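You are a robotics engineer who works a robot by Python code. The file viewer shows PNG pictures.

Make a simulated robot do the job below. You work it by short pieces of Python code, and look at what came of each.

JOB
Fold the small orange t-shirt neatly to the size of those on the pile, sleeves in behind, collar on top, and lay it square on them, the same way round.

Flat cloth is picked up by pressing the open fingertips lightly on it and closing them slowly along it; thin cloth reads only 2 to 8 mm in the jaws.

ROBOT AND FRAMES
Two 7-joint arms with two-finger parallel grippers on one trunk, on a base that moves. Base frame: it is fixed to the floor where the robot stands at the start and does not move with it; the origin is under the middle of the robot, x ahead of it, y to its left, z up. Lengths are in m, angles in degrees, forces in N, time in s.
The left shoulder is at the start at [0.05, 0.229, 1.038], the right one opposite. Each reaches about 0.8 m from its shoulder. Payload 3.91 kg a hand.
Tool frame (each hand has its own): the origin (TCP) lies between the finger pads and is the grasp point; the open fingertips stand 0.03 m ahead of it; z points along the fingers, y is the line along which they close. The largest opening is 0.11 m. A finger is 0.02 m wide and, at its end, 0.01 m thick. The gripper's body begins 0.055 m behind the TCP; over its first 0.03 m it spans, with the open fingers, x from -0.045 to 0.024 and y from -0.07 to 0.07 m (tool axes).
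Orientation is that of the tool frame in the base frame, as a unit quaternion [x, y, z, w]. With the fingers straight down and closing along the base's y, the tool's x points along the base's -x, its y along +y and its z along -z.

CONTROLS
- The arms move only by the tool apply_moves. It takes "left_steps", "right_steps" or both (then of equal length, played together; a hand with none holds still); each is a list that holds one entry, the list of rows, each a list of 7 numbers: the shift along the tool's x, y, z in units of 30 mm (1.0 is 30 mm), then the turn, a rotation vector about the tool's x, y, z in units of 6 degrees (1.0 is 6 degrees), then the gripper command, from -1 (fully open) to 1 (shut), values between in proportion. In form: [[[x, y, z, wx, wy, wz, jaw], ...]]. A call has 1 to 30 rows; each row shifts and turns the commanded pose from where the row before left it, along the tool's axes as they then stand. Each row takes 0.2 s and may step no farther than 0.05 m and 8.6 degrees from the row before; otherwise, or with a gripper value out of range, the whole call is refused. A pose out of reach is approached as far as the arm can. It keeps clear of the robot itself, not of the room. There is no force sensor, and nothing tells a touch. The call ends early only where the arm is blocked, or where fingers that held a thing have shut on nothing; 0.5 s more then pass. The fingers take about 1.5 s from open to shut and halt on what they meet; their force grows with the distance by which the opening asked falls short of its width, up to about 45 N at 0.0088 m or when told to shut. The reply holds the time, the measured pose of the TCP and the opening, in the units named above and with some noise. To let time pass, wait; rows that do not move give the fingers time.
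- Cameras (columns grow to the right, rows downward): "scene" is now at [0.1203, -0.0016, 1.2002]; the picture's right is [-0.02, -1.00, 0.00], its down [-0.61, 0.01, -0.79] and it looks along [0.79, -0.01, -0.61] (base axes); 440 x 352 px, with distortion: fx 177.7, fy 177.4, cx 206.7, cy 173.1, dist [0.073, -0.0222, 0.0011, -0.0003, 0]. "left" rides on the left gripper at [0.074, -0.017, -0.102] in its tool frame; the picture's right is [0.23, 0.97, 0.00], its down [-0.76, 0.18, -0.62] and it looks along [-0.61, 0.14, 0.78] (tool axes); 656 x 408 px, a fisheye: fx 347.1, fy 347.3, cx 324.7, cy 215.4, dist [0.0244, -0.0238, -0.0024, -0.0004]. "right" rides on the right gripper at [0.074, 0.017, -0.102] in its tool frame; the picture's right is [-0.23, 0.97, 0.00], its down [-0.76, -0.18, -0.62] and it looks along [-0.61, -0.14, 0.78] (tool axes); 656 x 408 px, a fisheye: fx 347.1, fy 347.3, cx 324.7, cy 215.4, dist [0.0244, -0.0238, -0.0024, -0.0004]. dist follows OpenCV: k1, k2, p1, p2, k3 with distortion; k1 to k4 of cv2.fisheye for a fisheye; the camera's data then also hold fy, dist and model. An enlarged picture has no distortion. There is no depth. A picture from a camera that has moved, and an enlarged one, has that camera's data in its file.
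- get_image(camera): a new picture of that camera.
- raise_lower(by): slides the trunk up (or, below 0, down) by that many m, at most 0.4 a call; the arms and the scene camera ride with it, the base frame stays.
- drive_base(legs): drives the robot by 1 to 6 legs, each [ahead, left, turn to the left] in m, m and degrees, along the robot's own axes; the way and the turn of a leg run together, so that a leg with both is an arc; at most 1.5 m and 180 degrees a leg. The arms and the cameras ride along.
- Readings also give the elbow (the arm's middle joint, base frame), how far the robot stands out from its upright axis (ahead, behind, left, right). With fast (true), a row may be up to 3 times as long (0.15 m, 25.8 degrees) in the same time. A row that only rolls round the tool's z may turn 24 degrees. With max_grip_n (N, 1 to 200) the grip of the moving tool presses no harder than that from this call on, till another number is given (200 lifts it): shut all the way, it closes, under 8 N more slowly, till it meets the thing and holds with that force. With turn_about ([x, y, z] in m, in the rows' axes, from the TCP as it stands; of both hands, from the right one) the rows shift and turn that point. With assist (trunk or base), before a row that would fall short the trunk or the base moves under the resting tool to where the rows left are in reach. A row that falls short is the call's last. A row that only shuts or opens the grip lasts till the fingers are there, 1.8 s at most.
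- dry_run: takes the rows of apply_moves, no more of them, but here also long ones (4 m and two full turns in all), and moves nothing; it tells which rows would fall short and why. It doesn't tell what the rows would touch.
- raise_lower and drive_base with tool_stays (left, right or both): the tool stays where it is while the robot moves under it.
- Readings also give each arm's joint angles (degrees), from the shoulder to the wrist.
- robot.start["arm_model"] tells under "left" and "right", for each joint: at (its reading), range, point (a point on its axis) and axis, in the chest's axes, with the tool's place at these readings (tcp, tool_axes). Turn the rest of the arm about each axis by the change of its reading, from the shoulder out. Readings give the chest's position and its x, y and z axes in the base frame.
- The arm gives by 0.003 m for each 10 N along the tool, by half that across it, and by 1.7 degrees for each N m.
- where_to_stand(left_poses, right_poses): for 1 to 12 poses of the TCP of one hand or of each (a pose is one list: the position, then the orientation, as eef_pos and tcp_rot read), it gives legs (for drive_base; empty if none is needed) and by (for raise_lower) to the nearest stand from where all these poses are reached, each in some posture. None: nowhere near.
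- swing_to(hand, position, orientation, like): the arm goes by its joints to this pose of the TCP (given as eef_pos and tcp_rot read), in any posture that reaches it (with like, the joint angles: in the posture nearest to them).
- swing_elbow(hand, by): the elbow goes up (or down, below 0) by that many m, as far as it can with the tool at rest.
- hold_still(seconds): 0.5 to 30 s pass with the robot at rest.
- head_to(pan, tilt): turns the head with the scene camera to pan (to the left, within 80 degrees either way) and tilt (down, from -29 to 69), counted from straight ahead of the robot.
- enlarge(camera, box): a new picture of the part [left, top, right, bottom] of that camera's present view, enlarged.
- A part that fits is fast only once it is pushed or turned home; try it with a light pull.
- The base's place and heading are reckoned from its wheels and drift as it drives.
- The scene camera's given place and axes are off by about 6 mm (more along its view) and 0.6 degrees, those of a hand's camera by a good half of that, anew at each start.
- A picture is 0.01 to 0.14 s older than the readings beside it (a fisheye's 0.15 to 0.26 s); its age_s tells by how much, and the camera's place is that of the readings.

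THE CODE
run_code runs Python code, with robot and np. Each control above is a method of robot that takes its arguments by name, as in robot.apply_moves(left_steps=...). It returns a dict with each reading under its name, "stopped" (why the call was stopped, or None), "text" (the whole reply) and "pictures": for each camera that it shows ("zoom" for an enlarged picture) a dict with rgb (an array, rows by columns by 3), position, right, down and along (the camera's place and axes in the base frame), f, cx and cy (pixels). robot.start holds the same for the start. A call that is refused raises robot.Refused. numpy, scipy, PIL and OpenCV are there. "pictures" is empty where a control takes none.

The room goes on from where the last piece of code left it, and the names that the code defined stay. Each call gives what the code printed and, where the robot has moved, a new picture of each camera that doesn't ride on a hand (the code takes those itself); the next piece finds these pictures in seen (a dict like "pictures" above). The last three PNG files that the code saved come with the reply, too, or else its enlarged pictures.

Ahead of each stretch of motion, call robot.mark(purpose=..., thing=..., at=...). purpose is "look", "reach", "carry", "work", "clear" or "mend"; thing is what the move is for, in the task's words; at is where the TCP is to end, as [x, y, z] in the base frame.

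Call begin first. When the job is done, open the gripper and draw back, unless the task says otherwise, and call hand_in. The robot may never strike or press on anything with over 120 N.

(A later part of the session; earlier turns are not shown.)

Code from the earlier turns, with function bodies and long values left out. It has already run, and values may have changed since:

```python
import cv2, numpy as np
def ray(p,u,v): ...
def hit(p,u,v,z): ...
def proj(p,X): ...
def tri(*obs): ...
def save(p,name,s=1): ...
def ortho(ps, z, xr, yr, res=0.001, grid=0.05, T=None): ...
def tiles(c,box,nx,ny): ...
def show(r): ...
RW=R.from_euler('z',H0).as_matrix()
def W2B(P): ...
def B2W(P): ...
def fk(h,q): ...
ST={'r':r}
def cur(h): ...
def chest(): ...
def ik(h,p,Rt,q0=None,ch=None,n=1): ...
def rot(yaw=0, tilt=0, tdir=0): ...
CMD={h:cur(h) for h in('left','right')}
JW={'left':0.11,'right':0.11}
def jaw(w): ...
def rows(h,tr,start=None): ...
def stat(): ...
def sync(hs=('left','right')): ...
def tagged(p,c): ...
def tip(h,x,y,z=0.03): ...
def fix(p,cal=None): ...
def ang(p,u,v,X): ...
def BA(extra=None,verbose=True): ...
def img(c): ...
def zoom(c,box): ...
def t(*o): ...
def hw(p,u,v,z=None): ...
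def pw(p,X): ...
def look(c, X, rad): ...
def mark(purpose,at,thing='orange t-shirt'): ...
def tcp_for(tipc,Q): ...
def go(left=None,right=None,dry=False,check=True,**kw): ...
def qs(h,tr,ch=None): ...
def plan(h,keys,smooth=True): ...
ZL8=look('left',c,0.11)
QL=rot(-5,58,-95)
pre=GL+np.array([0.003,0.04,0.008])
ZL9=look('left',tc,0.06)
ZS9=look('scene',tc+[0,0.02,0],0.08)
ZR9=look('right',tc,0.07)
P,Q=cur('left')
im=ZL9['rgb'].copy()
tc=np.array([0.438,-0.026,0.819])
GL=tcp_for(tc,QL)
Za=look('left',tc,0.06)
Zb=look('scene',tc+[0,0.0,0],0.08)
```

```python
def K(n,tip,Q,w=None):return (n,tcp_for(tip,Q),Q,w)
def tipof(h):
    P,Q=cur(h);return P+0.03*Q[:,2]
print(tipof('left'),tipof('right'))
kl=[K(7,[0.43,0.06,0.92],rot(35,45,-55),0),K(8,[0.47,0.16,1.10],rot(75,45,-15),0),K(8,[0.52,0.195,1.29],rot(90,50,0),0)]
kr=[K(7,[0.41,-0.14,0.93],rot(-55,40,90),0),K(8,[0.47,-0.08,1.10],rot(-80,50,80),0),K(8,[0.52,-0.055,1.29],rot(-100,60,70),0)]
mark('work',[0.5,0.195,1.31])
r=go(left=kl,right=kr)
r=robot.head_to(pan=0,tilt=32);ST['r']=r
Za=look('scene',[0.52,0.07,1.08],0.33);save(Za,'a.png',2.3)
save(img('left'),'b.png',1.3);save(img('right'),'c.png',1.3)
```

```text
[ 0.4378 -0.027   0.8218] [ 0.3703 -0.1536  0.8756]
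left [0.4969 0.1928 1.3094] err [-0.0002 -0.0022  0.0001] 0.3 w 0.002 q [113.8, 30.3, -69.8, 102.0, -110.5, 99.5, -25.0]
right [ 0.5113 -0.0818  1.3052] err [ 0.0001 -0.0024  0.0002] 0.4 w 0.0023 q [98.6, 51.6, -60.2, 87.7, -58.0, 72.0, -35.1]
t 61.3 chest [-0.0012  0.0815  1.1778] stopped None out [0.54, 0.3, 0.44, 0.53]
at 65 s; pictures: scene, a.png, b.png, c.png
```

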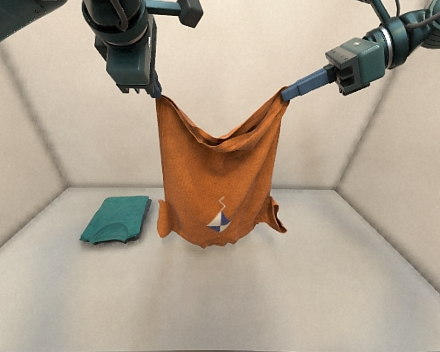

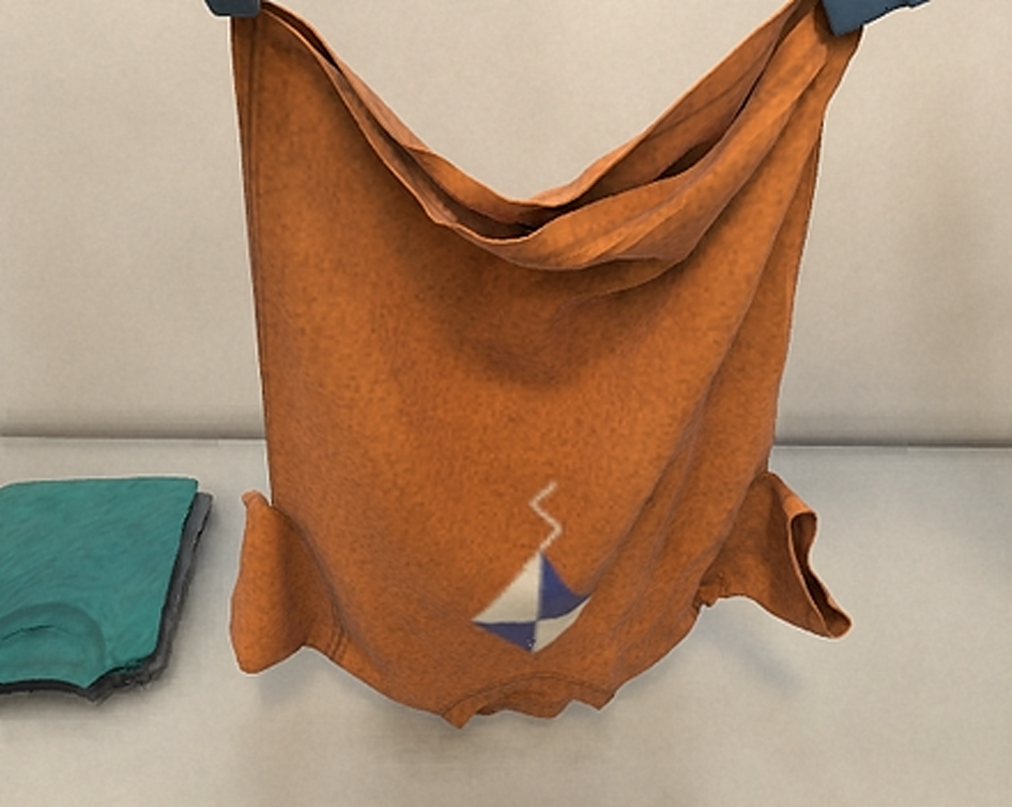

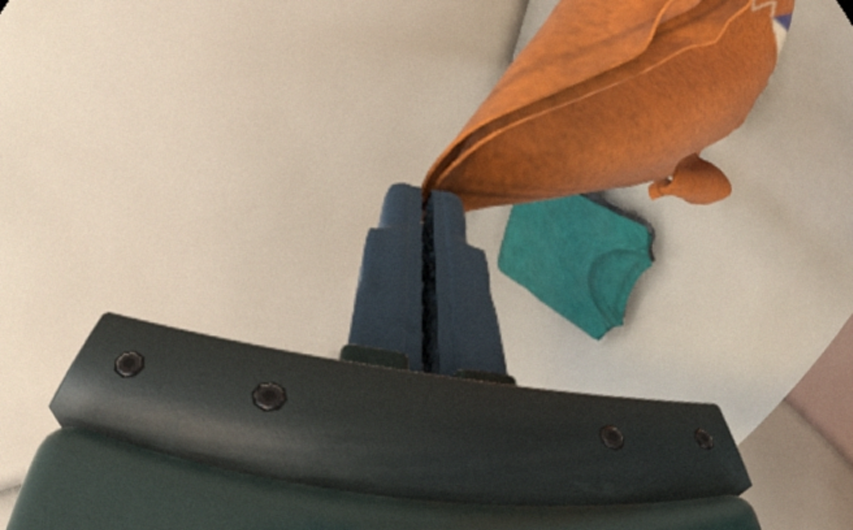

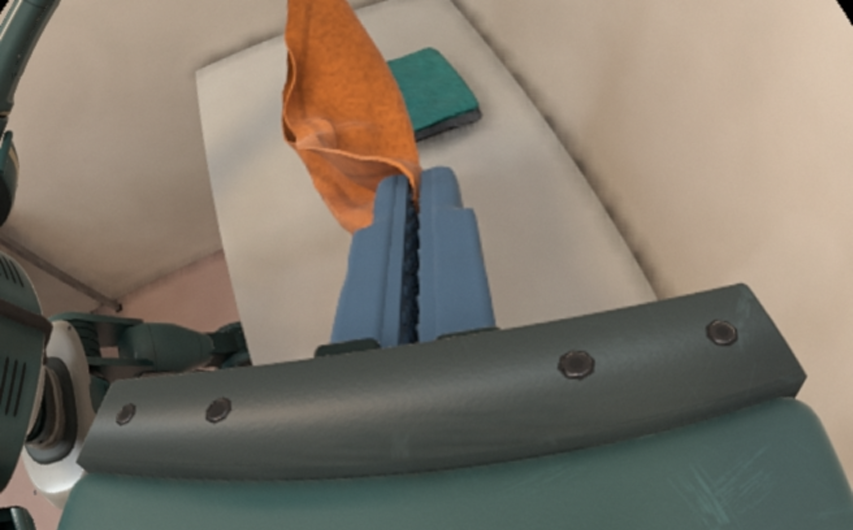

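```python
def ha(p,u,v,a):
    o,d=ray(fix(p),u,v);o=B2W(o);d=d@RW;return o+d*(a-o[0])/d[0]
Zh=look('scene',[0.52,0.07,1.24],0.16);save(Zh,'a.png',2.3)
Zb=zoom('right',[0,170,240,408]);save(Zb,'b.png',1.5)
for u,v in[(460,728),(600,710),(245,672),(250,493),(835,638),(770,474),(268,505)]:print(ha(Za,u/2.3,v/2.3,0.52))
```

```text
[0.52   0.0952 0.7919]
[ 0.52   -0.0063  0.8166]
[0.52   0.2477 0.8491]
[0.52   0.2238 1.0134]
[ 0.52   -0.1569  0.898 ]
[ 0.52   -0.0858  1.0367]
[0.52   0.214  1.0042]
at 67 s; pictures: a.png, b.png
```

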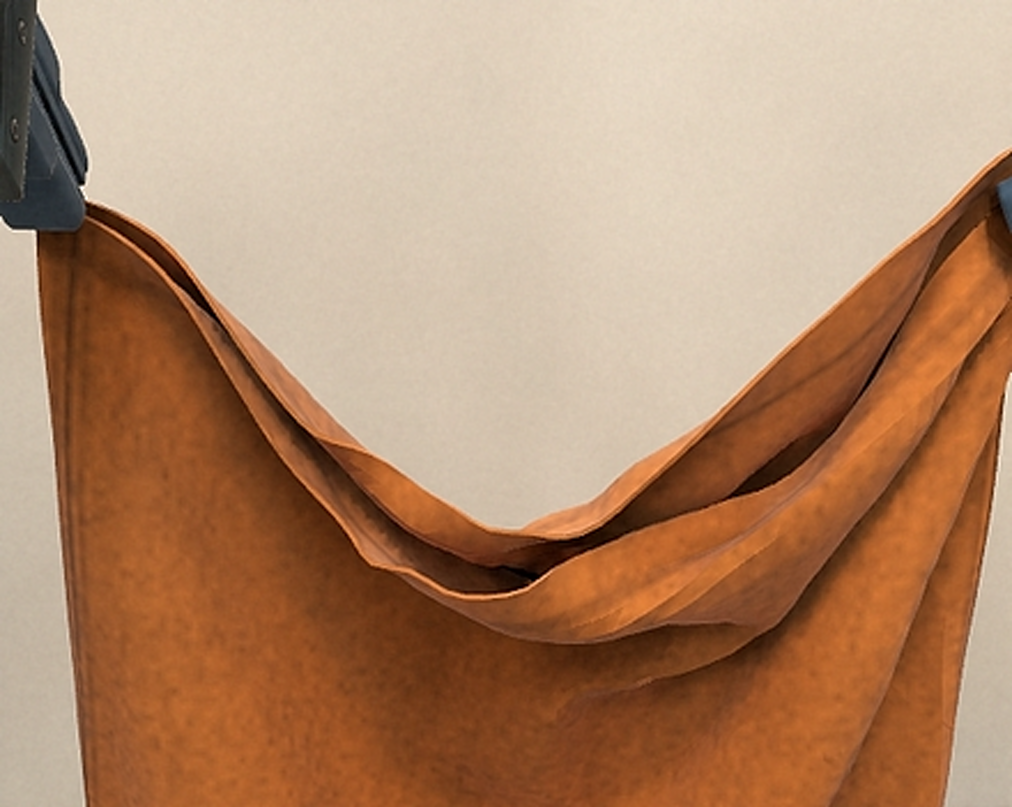

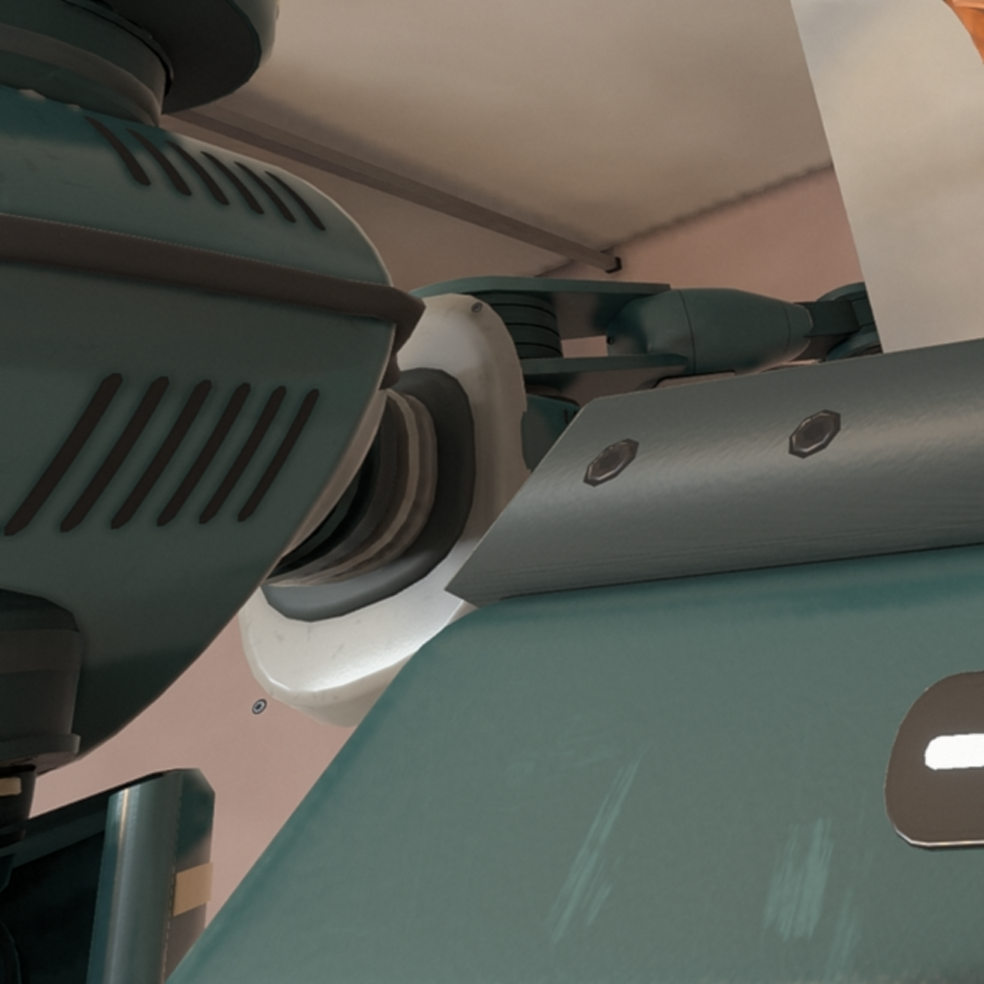

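```python
def hb(p,u,v,b):
    o,d=ray(fix(p),u,v);o=B2W(o);d=d@RW;return o+d*(b-o[1])/d[1]
for nm,(u,v) in dict(pelvis=(525,400),pelvisL=(490,300),hip=(520,320),knee=(680,290),knee2=(690,365),shin=(810,315),foot=(860,290),chestnose=(425,305)).items():
    print(nm,[hb(Zb,u/1.5,v/1.5,b) for b in(0.08,0.15,0.22)])
for pts in([(85,203),(160,248),(240,340),(315,435),(400,495),(470,530),(560,535),(600,525),(690,435),(800,330),(920,235),(1010,150)],[(85,215),(170,280),(260,410),(370,563),(450,598),(520,590),(580,552),(700,510),(800,470),(880,375),(940,250),(1000,190)]):
    X=np.array([ha(Zh,u/2.3,v/2.3,0.52) for u,v in pts]);print(np.linalg.norm(np.diff(X,axis=0),axis=1).sum(),X[0],X[-1],X[:,2].min())
print(tipof('left'),tipof('right'))
```

```text
pelvis [array([0.0906, 0.08  , 0.9536]), array([-0.0434,  0.15  ,  0.8013]), array([-0.1775,  0.22  ,  0.6489])]
pelvisL [array([0.1907, 0.08  , 1.0858]), array([0.0895, 0.15  , 0.9769]), array([-0.0117,  0.22  ,  0.8679])]
hip [array([0.1797, 0.08  , 1.0565]), array([0.075 , 0.15  , 0.9379]), array([-0.0298,  0.22  ,  0.8193])]
knee [array([0.2486, 0.08  , 1.0258]), array([0.1665, 0.15  , 0.8972]), array([0.0843, 0.22  , 0.7685])]
knee2 [array([0.1748, 0.08  , 0.9094]), array([0.0685, 0.15  , 0.7425]), array([-0.0379,  0.22  ,  0.5756])]
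shin [array([0.2733, 0.08  , 0.919 ]), array([0.1993, 0.15  , 0.7553]), array([0.1252, 0.22  , 0.5916])]
foot [array([0.3177, 0.08  , 0.9304]), array([0.2583, 0.15  , 0.7704]), array([0.1988, 0.22  , 0.6104])]
chestnose [array([0.1732, 0.08  , 1.1013]), array([0.0663, 0.15  , 0.9974]), array([-0.0406,  0.22  ,  0.8935])]
0.3214374302651766 [0.52   0.185  1.2905] [ 0.52   -0.0564  1.3073] 1.200623416071271
0.34878491082959784 [0.52   0.1853 1.2875] [ 0.52   -0.056   1.2977] 1.1796207556841034
[0.5198 0.1928 1.2897] [ 0.5202 -0.0574  1.2903]
at 67 s; pictures: none, as the robot has not moved
```

```python
BC=0.02
kl=[K(9,[0.71,BC+0.158,1.315],rot(88,62,-5),0)]
kr=[K(9,[0.71,BC-0.158,1.315],rot(-115,65,45),0)]
mark('work',[0.69,0.18,1.33])
go(left=kl,right=kr,dry=True)
r=go(left=kl,right=kr)
Za=look('scene',[0.7,BC,1.08],0.36);save(Za,'a.png',2.3)
save(img('left'),'b.png',1.3);save(img('right'),'c.png',1.3)
```

```text
left 9 rows; max step 0.027 1.4
right 9 rows; max step 0.028 2.5
every row is in reach
left [0.6834 0.178  1.3287] err [-0.0003 -0.0023 -0.0004] 0.3 w 0.0017 q [108.9, 16.1, -74.2, 62.5, -124.3, 69.8, -44.9]
right [ 0.6905 -0.1602  1.3275] err [-0.0003 -0.003  -0.0002] 0.3 w 0.0023 q [104.1, 33.9, -63.0, 44.0, -72.5, 66.9, -52.7]
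t 69.1 chest [-0.0014  0.0816  1.1778] stopped None out [0.72, 0.3, 0.37, 0.46]
at 71 s; pictures: scene, a.png, b.png, c.png
```

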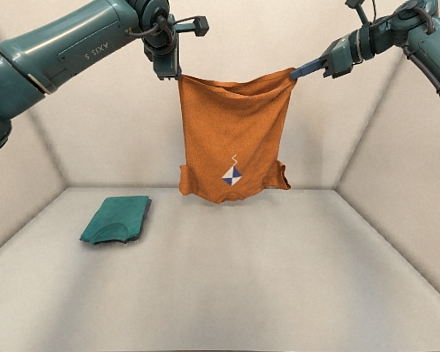

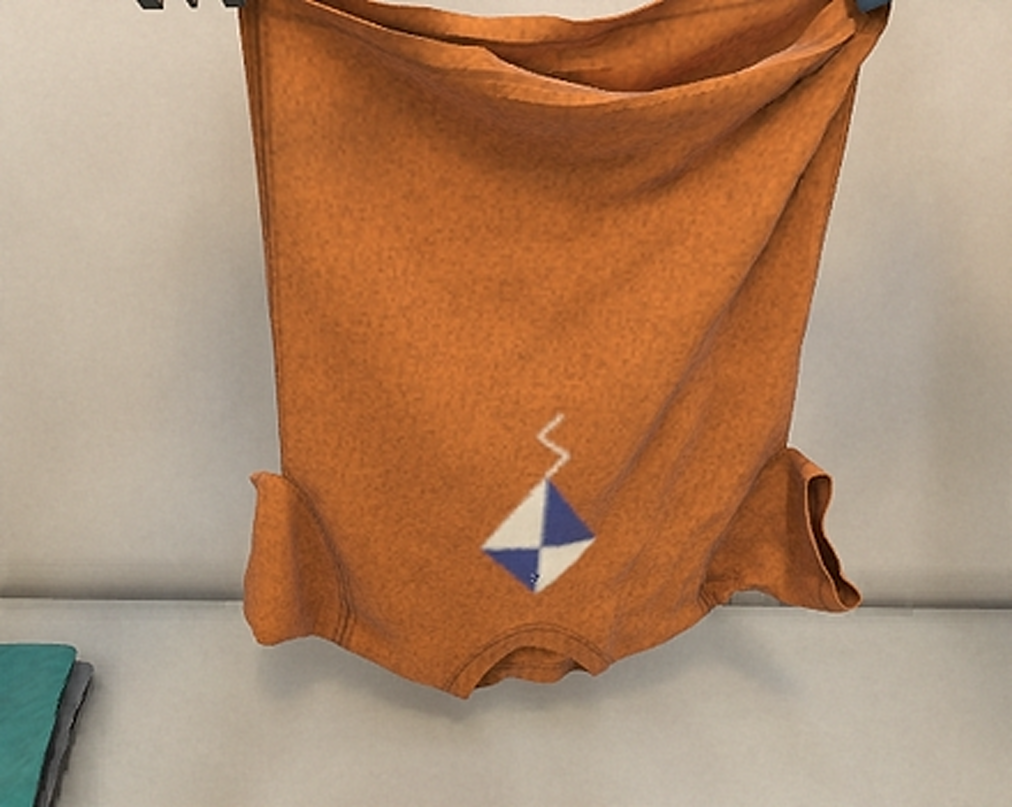

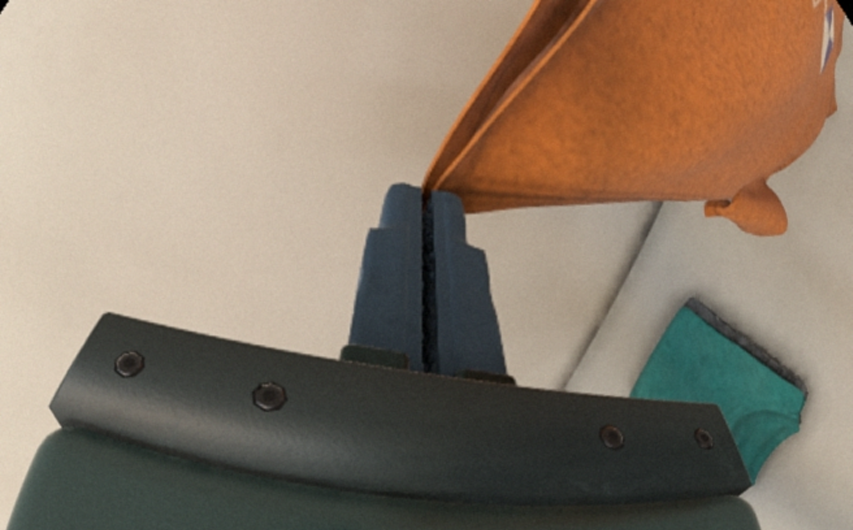

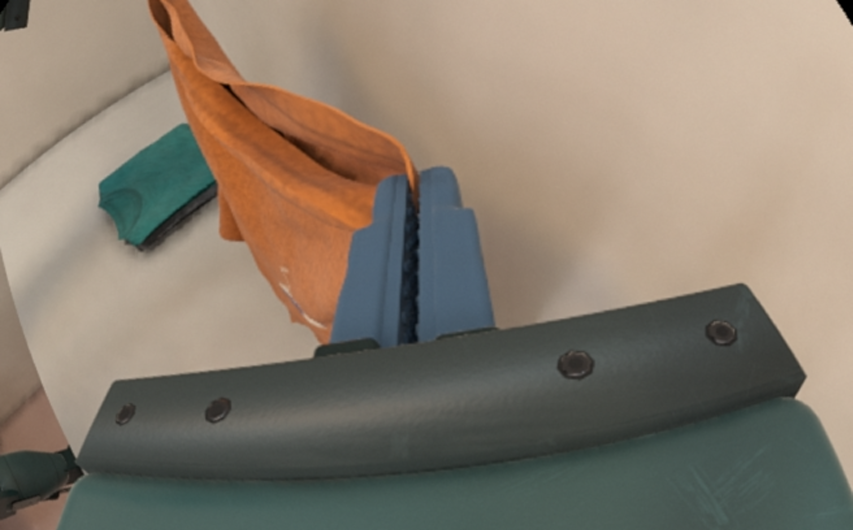

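```python
ZSa=look('scene',[0.7,0.17,0.9],0.13);ZLa=look('left',[0.69,0.19,0.92],0.13);ZSb=look('scene',[0.7,-0.13,0.9],0.13)
save(ZSa,'a.png',2);save(ZLa,'b.png',1.4);save(ZSb,'c.png',2)
```

```text
at 72 s; pictures: a.png, b.png, c.png
```

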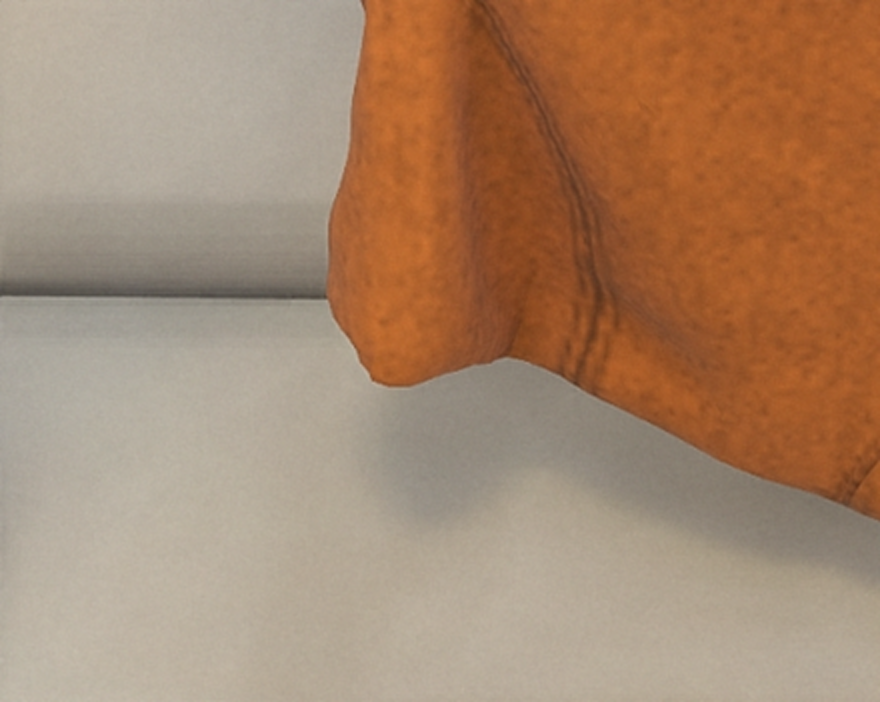

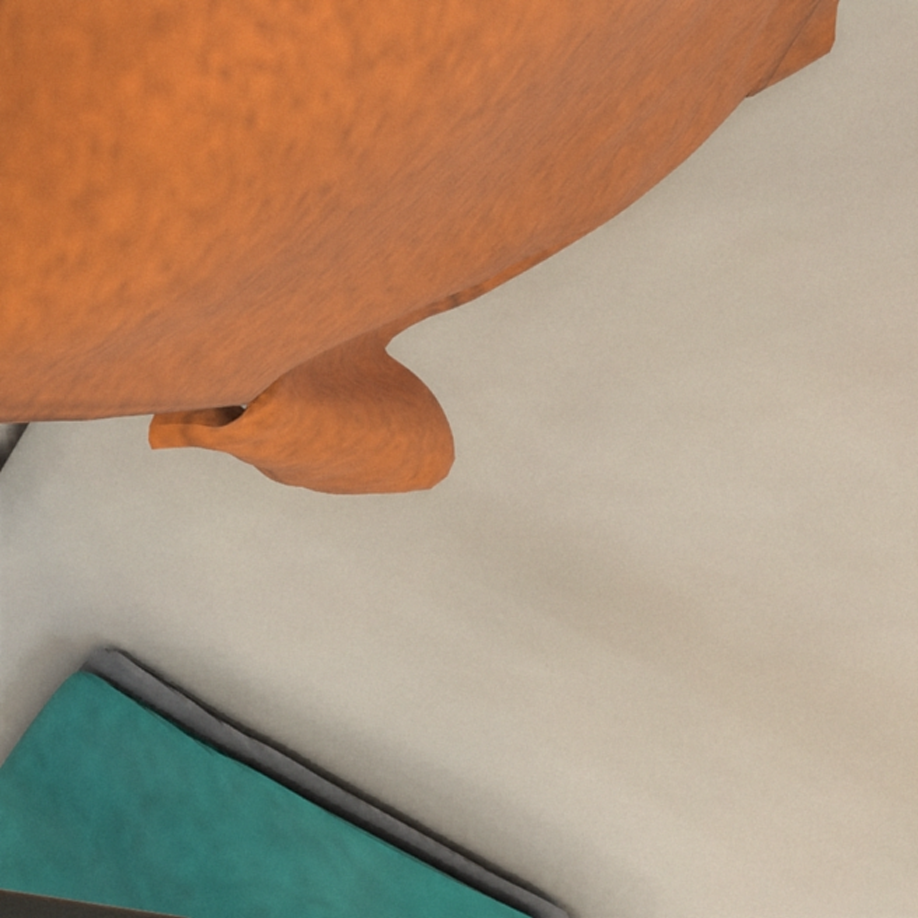

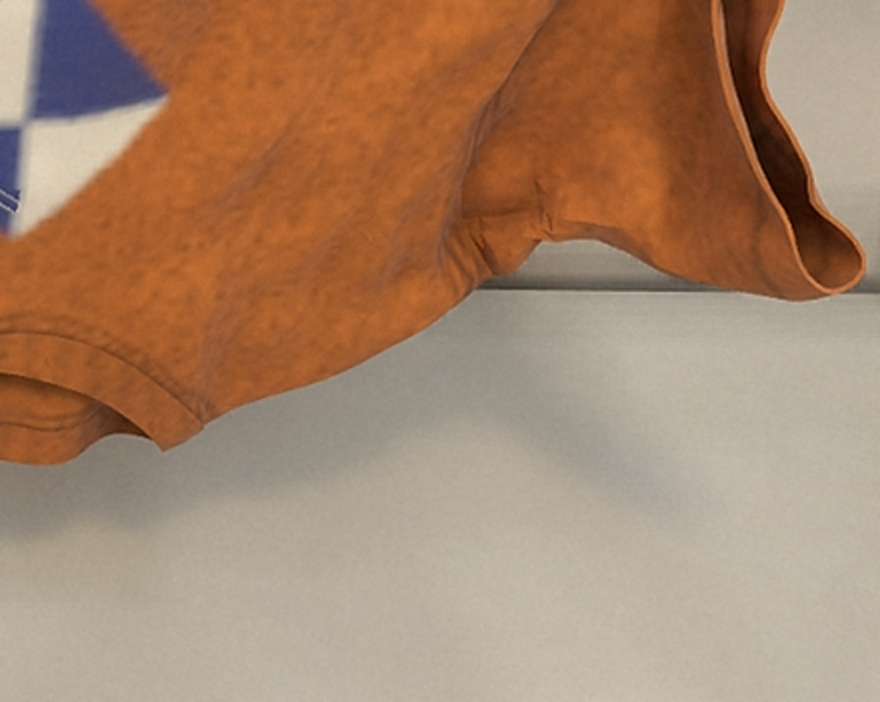

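```python
t((Za,470/2.3,697/2.3),(ZLa,831/1.4,53/1.4))
t((ZSa,505/2,356/2),(ZLa,386/1.4,348/1.4))
print(ha(Za,603/2.3,677/2.3,0.68),ha(Za,283/2.3,474/2.3,0.705),ha(Za,786/2.3,448/2.3,0.71))
hw2=0.163
kl=[K(4,[0.735,BC+hw2,1.27],rot(88,62,-5),0),K(9,[0.53,BC+hw2,1.03],rot(88,45,-10),0),K(11,[0.285,BC+hw2,0.806],rot(88,25,-25),0)]
kr=[K(4,[0.735,BC-hw2,1.27],rot(-115,65,42),0),K(9,[0.53,BC-hw2,1.03],rot(-65,50,75),0),K(11,[0.285,BC-hw2,0.806],rot(-10,42,90),0)]
go(left=kl,right=kr,dry=True);qs('left',plan('left',kl));qs('right',plan('right',kr))
```

```text
[0.6975 0.0331 0.8356] [0.0008 0.0008]
[0.7341 0.1527 0.875 ] [0.0029 0.0029]
[ 0.68   -0.0599  0.8732] [0.705  0.1689 1.0227] [ 0.71   -0.1638  1.0474]
left 24 rows; max step 0.042 2.0
right 24 rows; max step 0.041 5.2
every row is in reach
3 [0.7053 0.1845 1.2985] [ 106.   16.  -75.   60. -126.   65.  -46.] 0.0 0.0
6 [0.691  0.1858 1.2444] [ 101.   20.  -76.   69. -126.   67.  -41.] 0.0 0.0
9 [0.6192 0.1862 1.1614] [  95.   30.  -78.   93. -128.   73.  -28.] 0.0 0.0
12 [0.5332 0.1865 1.0755] [  87.   38.  -82.  114. -132.   77.  -15.] 0.0 0.0
15 [0.4613 0.187  1.0038] [  80.   42.  -86.  126. -137.   80.   -6.] 0.0 0.0
18 [0.3829 0.1876 0.9309] [  70.   44.  -92.  136. -146.   81.    2.] 0.0 0.0
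21 [0.3137 0.1881 0.869 ] [  61.   45. -100.  140. -157.   82.    8.] 0.0 0.0
24 [0.2735 0.1884 0.8332] [  55.   45. -104.  139. -159.   79.   10.] 0.0 0.0
3 [ 0.7116 -0.1603  1.2971] [101.  33. -63.  42. -73.  63. -57.] 0.0 0.0
6 [ 0.6981 -0.1625  1.243 ] [ 95.  36. -62.  47. -70.  66. -68.] 0.0 0.0
9 [ 0.6301 -0.1642  1.1599] [ 83.  49. -60.  68. -65.  68. -78.] 0.0 0.0
12 [ 0.5475 -0.1651  1.0738] [ 71.  60. -60.  85. -61.  67. -91.] 0.0 0.0
15 [ 0.4764 -0.165   1.0014] [  60.   69.  -62.   99.  -59.   62. -108.] 0.0 0.0
18 [ 0.397  -0.1644  0.9275] [  48.   78.  -65.  110.  -58.   52. -128.] 0.0 0.0
21 [ 0.3262 -0.1636  0.8647] [  38.   83.  -71.  117.  -61.   43. -148.] 0.0 0.0
24 [ 0.285  -0.1631  0.8283] [  33.   83.  -74.  119.  -67.   38. -162.] 0.0 0.0
at 72 s; pictures: scene
```

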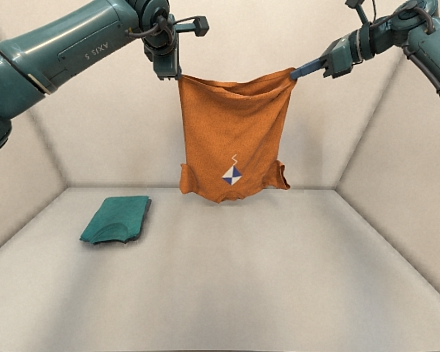

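```python
kl=[K(5,[0.775,BC+0.16,1.275],rot(88,66,-5),0),K(10,[0.54,BC+0.161,1.02],rot(88,45,-10),0),K(8,[0.33,BC+0.162,0.835],rot(88,22,-25),0),K(4,[0.268,BC+0.163,0.803],rot(88,15,-35),0)]
kr=[K(5,[0.775,BC-0.16,1.275],rot(-120,68,32),0),K(10,[0.54,BC-0.161,1.02],rot(-65,50,75),0),K(8,[0.33,BC-0.162,0.835],rot(-22,43,88),0),K(4,[0.268,BC-0.163,0.803],rot(-10,42,90),0)]
mark('work',[0.27,0.185,0.83])
r=go(left=kl,right=kr)
r=robot.head_to(pan=-5,tilt=48);ST['r']=r
Za=look('scene',[0.5,BC,0.79],0.38);save(Za,'a.png',2.3)
save(img('left'),'b.png',1.3);save(img('right'),'c.png',1.3)
```

```text
time: 73.4
left_eef_pos: [1.009, 0.173, 1.3086]
left_tcp_rot: [-0.549, 0.645, -0.422, 0.325]
left_grip_width: 0.0003
left_joint angles: [106.2, 11.9, -75.3, 51.7, -126.2, 60.9, -48.6]
left_elbow: [0.6461, 0.401, 1.2689]
right_eef_pos: [0.9721, -0.1626, 1.3067]
right_tcp_rot: [0.741, 0.383, 0.551, -0.024]
right_grip_width: 0.0023
right_joint angles: [102.5, 29.6, -64.7, 38.7, -77.0, 58.2, -55.2]
right_elbow: [0.5521, -0.233, 1.246]
left joints allow a turn about the tool's z of: [130.0, -240.0]
right joints allow a turn about the tool's z of: [230.0, -110.0]
trunk travel left (down, up): [-0.398, 0.105]
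robot x, y, heading: [0.273, 0.1661, -6.2]
stands out: [0.76, 0.3, 0.34, 0.44]
chest position: [0.274, 0.1666, 1.1779]
chest axes: [[0.994, -0.1094, 0.0003], [0.1094, 0.994, 0.0001], [-0.0003, -0.0001, 1.0]]
head pan, tilt: [0.0, 32.1]
stopped in row 4 (left hand): the held thing left the tool; the commanded pose is now the measured one
left [0.7269 0.1792 1.3086] err [ 0.4652 -0.0083  0.4766] 51.9 w 0.0003 q [106.2, 11.9, -75.3, 51.7, -126.2, 60.9, -48.6]
right [ 0.732  -0.1584  1.3067] err [0.464  0.0047 0.4814] 98.3 w 0.0023 q [102.5, 29.6, -64.7, 38.7, -77.0, 58.2, -55.2]
t 73.4 chest [-0.0016  0.0813  1.1779] stopped stopped in row 4 (left hand): the held thing left the tool; the commanded pose is now the measured one out [0.76, 0.3, 0.34, 0.44]
at 77 s; pictures: scene, a.png, b.png, c.png
```

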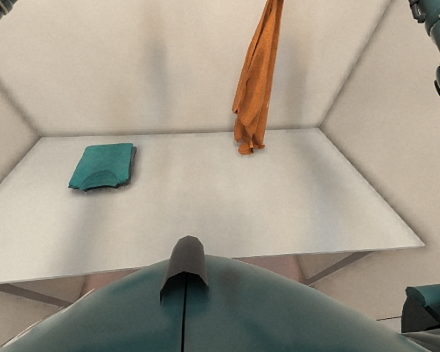

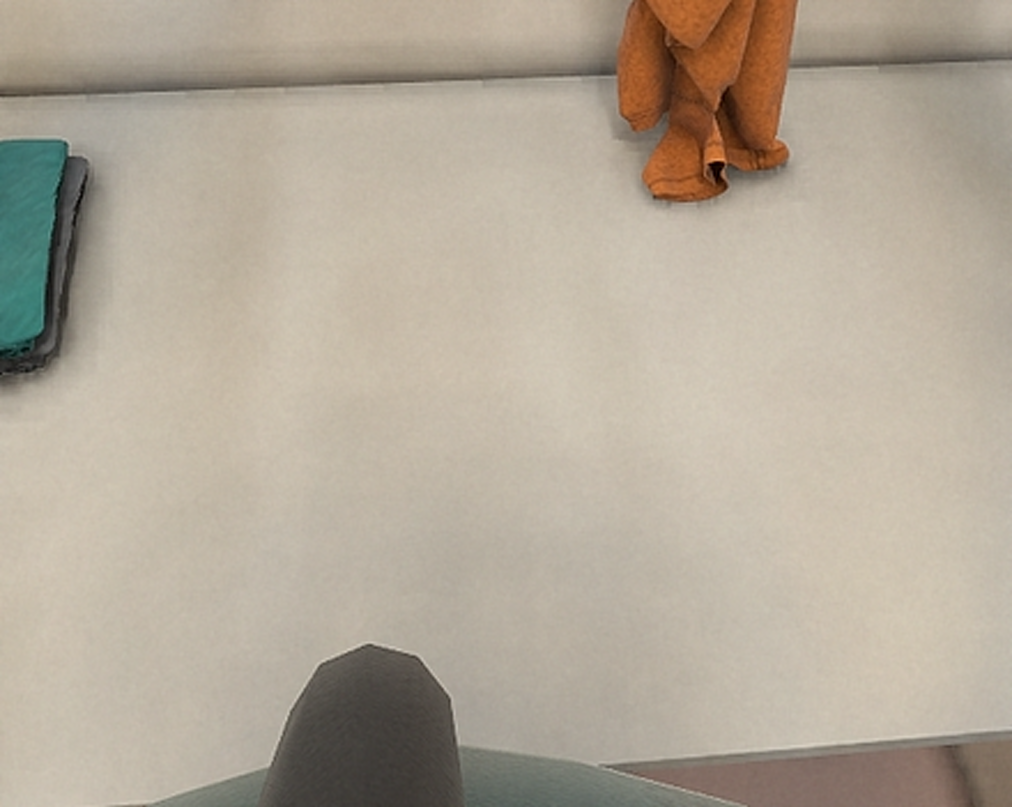

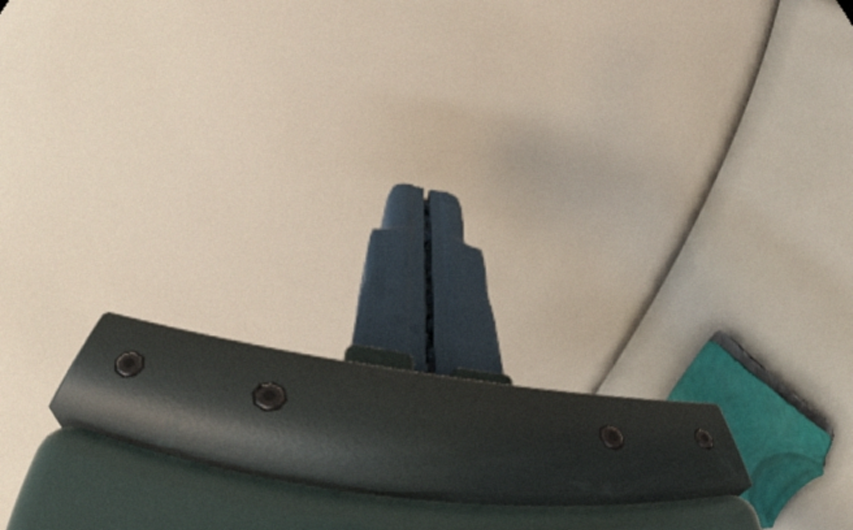

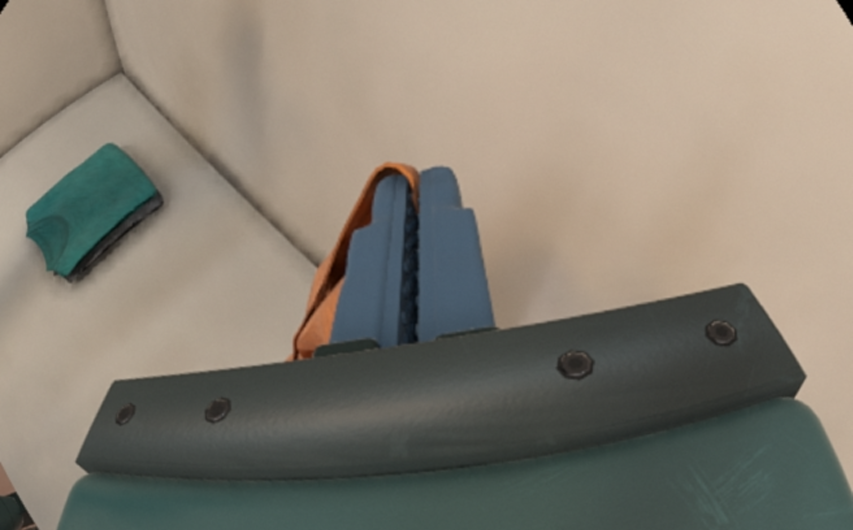

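```python
sync();JW['left']=0.0;JW['right']=0.0
mark('mend',CMD['right'][0])
r=robot.head_to(pan=-5,tilt=32);ST['r']=r
Za=look('scene',[0.74,-0.14,1.05],0.33);save(Za,'a.png',2.3)
Zb=look('scene',[0.72,-0.12,0.98],0.14);save(Zb,'b.png',2.3)
```

```text
at 78 s; pictures: scene, a.png, b.png
```

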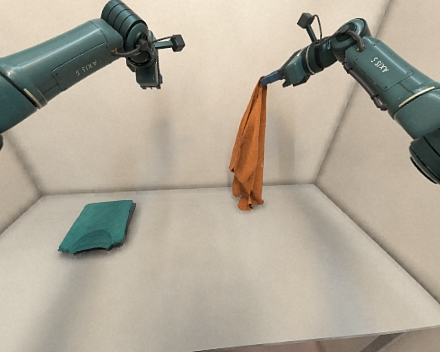

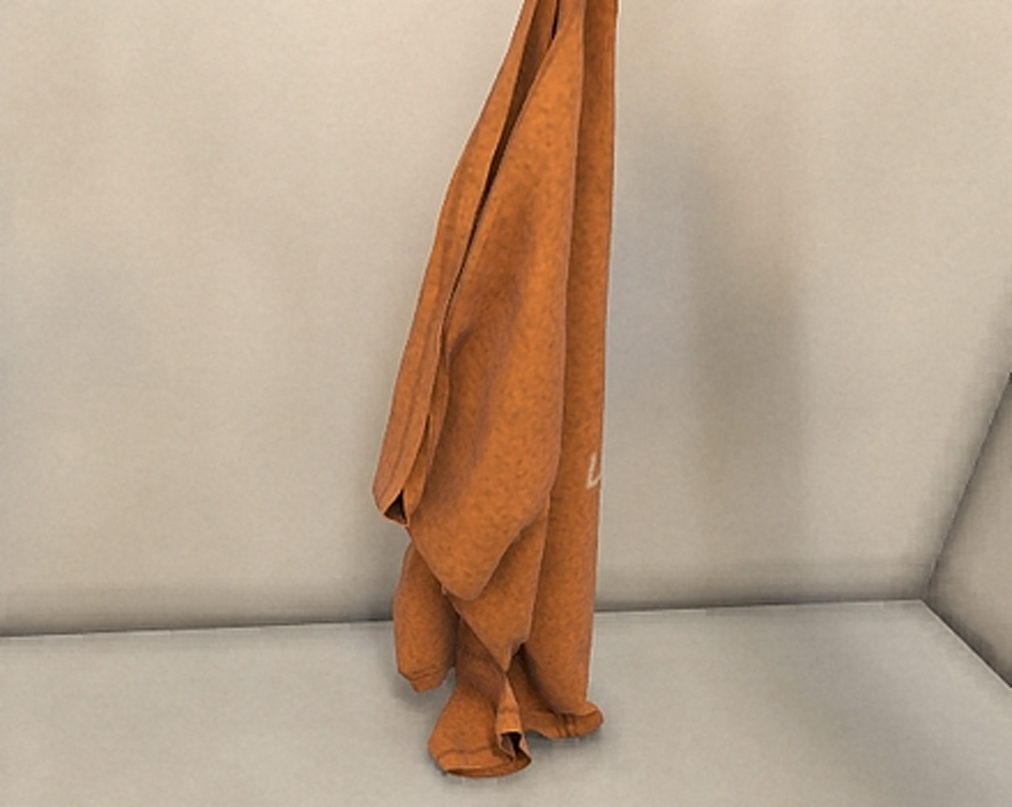

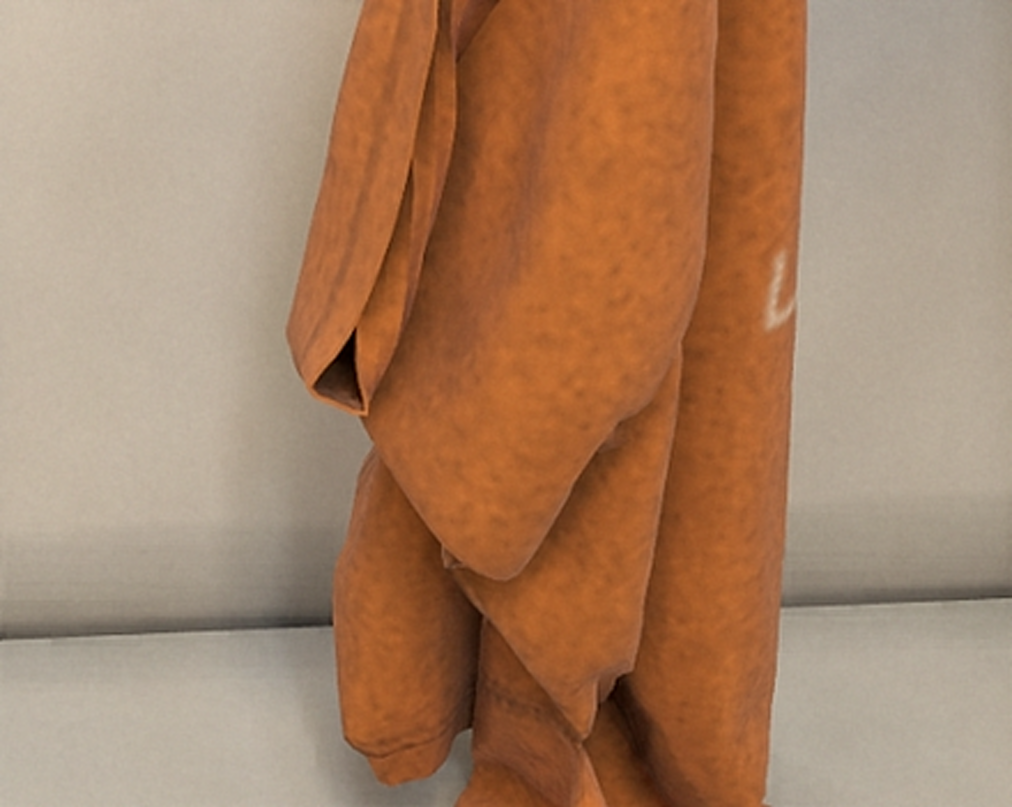

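```python
Tr=tipof('right');print(Tr)
for a in(0.6,0.64,0.68,0.72,0.76):
    X=ha(Zb,340/2.3,405/2.3,a);print(X,np.linalg.norm(X-Tr))
QL=rot(172,72,-12)
kl=[K(6,[0.62,0.12,1.2],rot(120,68,-8),0.03),K(9,[0.56,-0.035,1.04],QL,0.05)]
go(left=kl,dry=True);qs('left',plan('left',kl))
```

```text
[ 0.7543 -0.1414  1.2947]
[ 0.6    -0.0413  1.0562] 0.3012190523131643
[ 0.64   -0.0514  1.0316] 0.3007255871524563
[ 0.68   -0.0615  1.0069] 0.3078266134842541
[ 0.72   -0.0716  0.9823] 0.3220201128492208
[ 0.76   -0.0817  0.9576] 0.3424252708240319
left 15 rows; max step 0.035 6.1
every row is in reach
3 [0.6594 0.157  1.2665] [ 100.   21.  -73.   81. -136.   69.  -16.] 0.0 0.0
6 [0.5925 0.1239 1.2112] [  91.   23.  -72.  101. -148.   79.   13.] 0.0 0.0
9 [0.5639 0.0719 1.1502] [  81.   17.  -72.  105. -161.   83.   36.] 0.0 0.0
12 [0.5433 0.0095 1.0871] [  90.    9.  -94.  101. -162.   79.   76.] 0.0 0.0
15 [ 0.5321 -0.0291  1.0493] [  94.   -0. -107.   96. -162.   77.  108.] 0.0 0.0
at 78 s; pictures: scene
```

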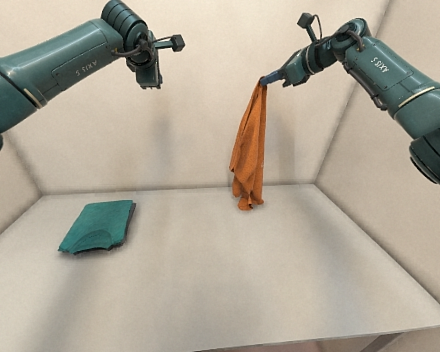

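```python
QL=rot(160,68,-20)
kl=[K(6,[0.63,0.13,1.2],rot(118,66,-12),0.03),K(9,[0.58,-0.02,1.04],QL,0.05)]
mark('mend',[0.68,-0.06,1.02])
r=go(left=kl)
Lq=img('left');save(Lq,'a.png',1.4)
ZLq=look('left',[0.69,-0.064,1.0],0.08);save(ZLq,'b.png',1.5)
```

```text
left [ 0.5541 -0.0105  1.0515] err [ 0.0003 -0.      0.0003] 0.2 w 0.0513 q [84.4, 9.5, -93.9, 96.8, -163.8, 67.0, 85.1]
right [ 0.7323 -0.158   1.3066] err [0.     0.     0.0001] 0.0 w 0.0023 q [102.5, 29.6, -64.6, 38.6, -76.9, 58.3, -55.2]
t 82.0 chest [-0.0013  0.0815  1.1776] stopped None out [0.76, 0.3, 0.31, 0.44]
at 82 s; pictures: scene, a.png, b.png
```

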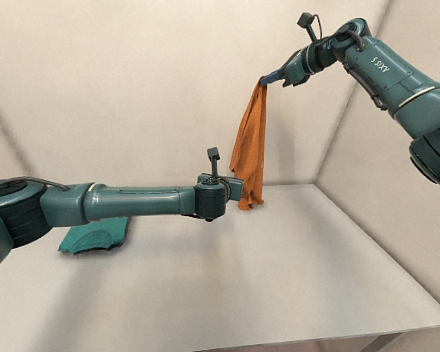

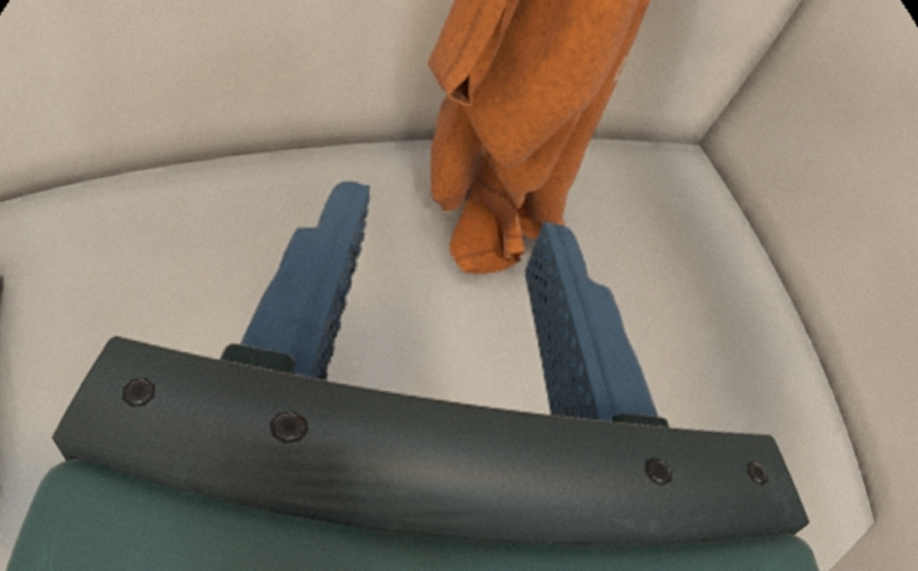

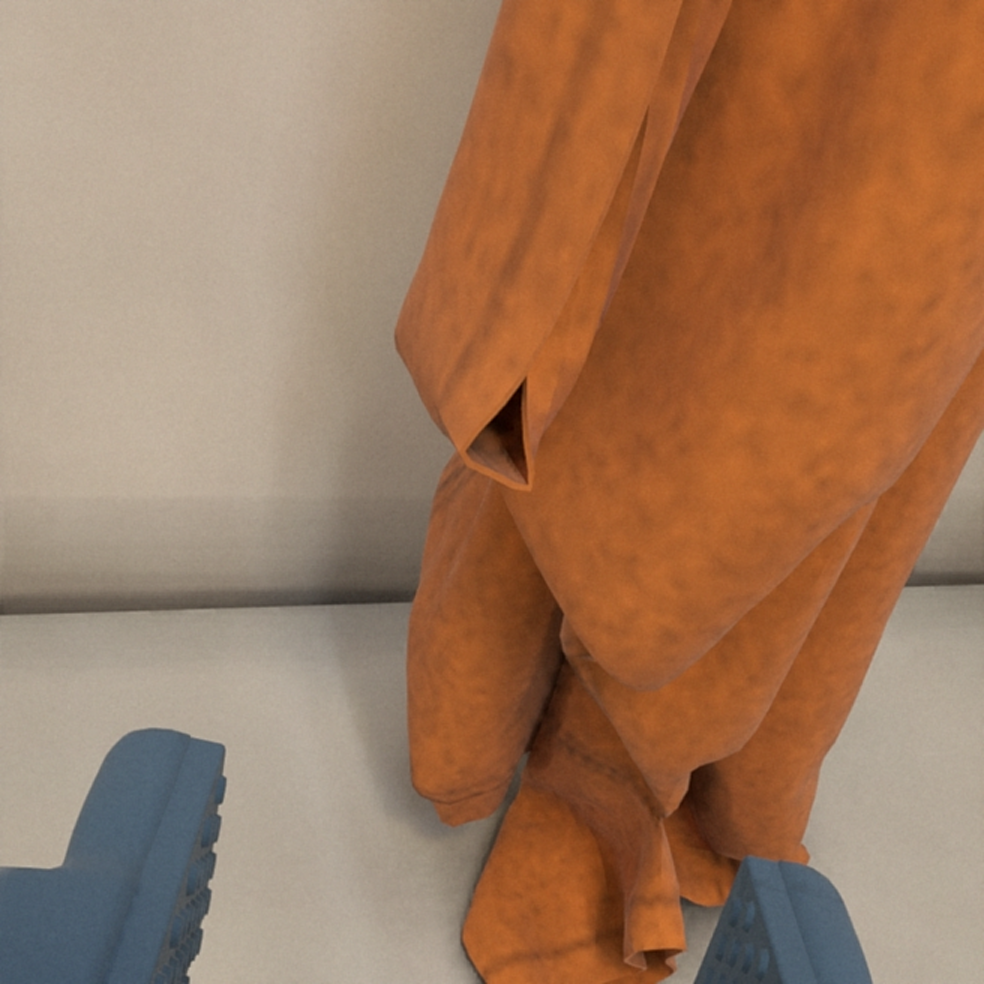

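```python
t((Zb,366/2.3,414/2.3),(ZLq,530/1.5,488/1.5))
r=go(left=[K(4,[0.62,-0.035,1.015],QL,0.05)])
ZLr=look('left',[0.69,-0.064,1.01],0.07);save(ZLr,'b.png',1.5)
```

```text
[ 0.696  -0.0731  0.995 ] [0.0009 0.0009]
left [ 0.5944 -0.0256  1.0262] err [ 0.0005 -0.0001 -0.    ] 0.2 w 0.0513 q [85.0, 4.7, -98.6, 84.1, -163.9, 58.0, 87.6]
right [ 0.7319 -0.1578  1.307 ] err [-0.0003  0.0002  0.0005] 0.0 w 0.0023 q [102.4, 29.7, -64.6, 38.8, -76.9, 58.2, -55.2]
t 83.3 chest [-0.0012  0.0816  1.1783] stopped None out [0.76, 0.3, 0.3, 0.44]
at 83 s; pictures: scene, b.png
```

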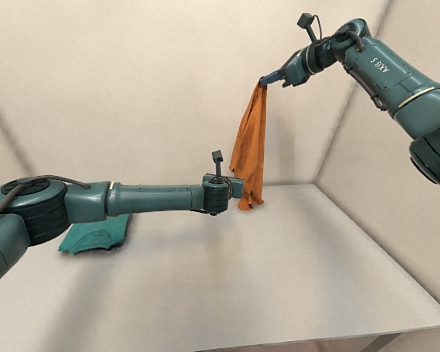

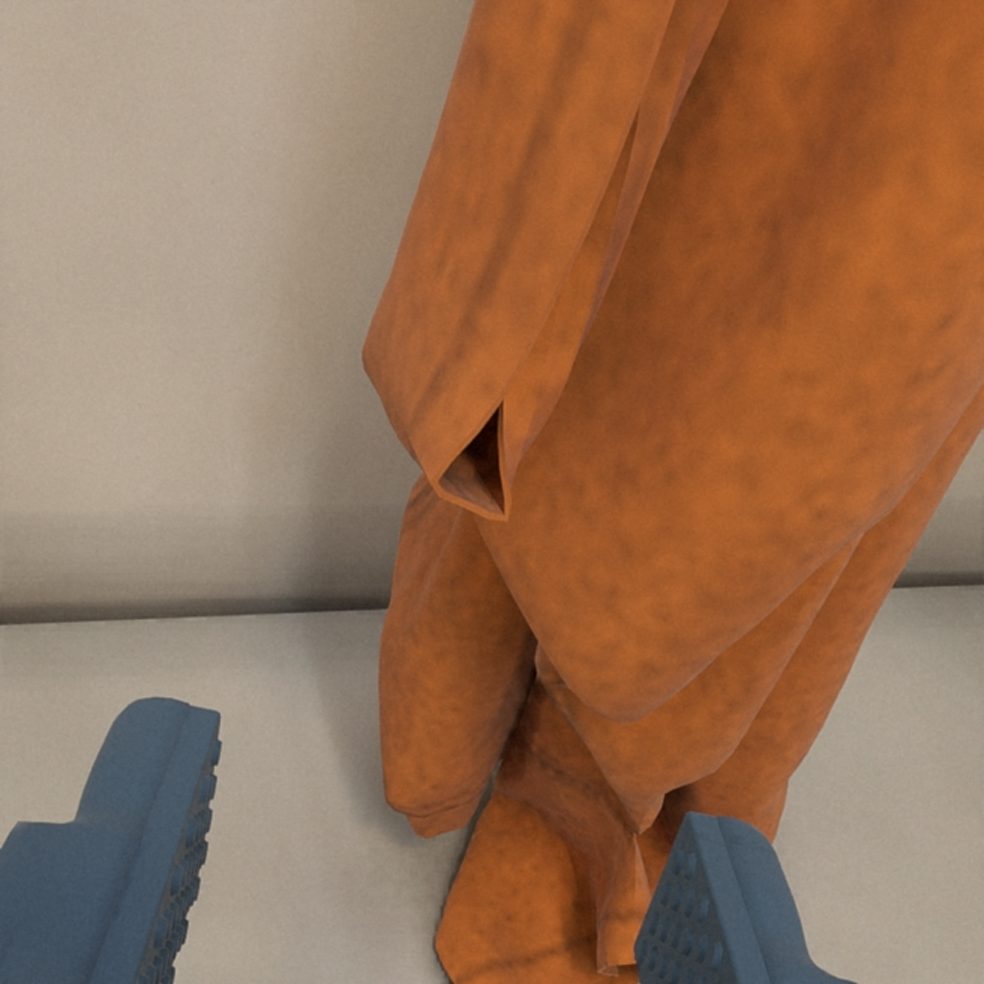

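```python
F=[((366,414),(530,488),(507,519)),((309,389),(458,455),(433,485)),((356,327),(526,378),(503,402)),((412,160),(650,105),(638,115)),((287,333),(395,340),(362,357))]
Xs=[]
for s_,q_,r_ in F:
    Xs.append(t((Zb,s_[0]/2.3,s_[1]/2.3),(ZLq,q_[0]/1.5,q_[1]/1.5),(ZLr,r_[0]/1.5,r_[1]/1.5)))
    t((ZLq,q_[0]/1.5,q_[1]/1.5),(ZLr,r_[0]/1.5,r_[1]/1.5))
def angl(p,a,b,s):
    return np.arccos(ray(p,a[0]/s,a[1]/s)[1]@ray(p,b[0]/s,b[1]/s)[1])
for i,j in((0,3),(0,2),(1,3)):
    s0=angl(Zb,F[i][0],F[j][0],2.3);s1=angl(ZLq,F[i][1],F[j][1],1.5);s2=angl(ZLr,F[i][2],F[j][2],1.5)
    d01=np.linalg.norm(Zb['position']-ZLr['position']);d12=np.linalg.norm(ZLq['position']-ZLr['position'])
    print(d01/(s2/s0-1),d12/(s2/s1-1),np.linalg.norm(W2B(Xs[i])-ZLr['position']))
```

```text
[ 0.6977 -0.0738  0.9941] [0.0013 0.0007 0.0007]
[ 0.7111 -0.0811  0.9832] [0.0001 0.0001]
[ 0.6932 -0.0572  1.0046] [0.0012 0.0004 0.0008]
[ 0.7098 -0.0647  0.9916] [0.0001 0.0001]
[ 0.6944 -0.0664  1.0195] [0.0015 0.0008 0.0008]
[ 0.7273 -0.0819  0.9946] [0.0001 0.0001]
[ 0.7111 -0.0816  1.0537] [0.0047 0.0016 0.0033]
[ 0.7683 -0.112   1.0225] [0.0005 0.0005]
[ 0.7419 -0.0602  0.9919] [0.0004 0.0004 0.0003]
[ 0.7508 -0.0632  0.9855] [0.0003 0.0003]
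0.28653959145456515 0.2783639053422478 0.22865153281219402
0.3500188030642416 0.24510846533039257 0.22865153281219402
0.2703963155257686 0.27946786509572213 0.21322183877581355
at 83 s; pictures: none, as the robot has not moved
```

```python
QL=rot(160,72,-20)
r=go(left=[K(4,[0.675,-0.058,1.0],QL,0.045)])
ZLs=look('left',[0.71,-0.07,1.0],0.06);save(ZLs,'b.png',1.5)
```

```text
left [ 0.6491 -0.0486  1.0099] err [ 0.0009 -0.0003  0.0006] 0.3 w 0.0452 q [91.0, -6.3, -114.5, 64.2, -163.4, 44.5, 102.4]
right [ 0.7319 -0.1577  1.3073] err [-0.0003  0.0003  0.0008] 0.2 w 0.0023 q [102.5, 29.6, -64.6, 38.7, -76.9, 58.3, -55.2]
t 84.7 chest [-0.0012  0.0815  1.178 ] stopped None out [0.76, 0.3, 0.3, 0.44]
at 85 s; pictures: scene, b.png
```

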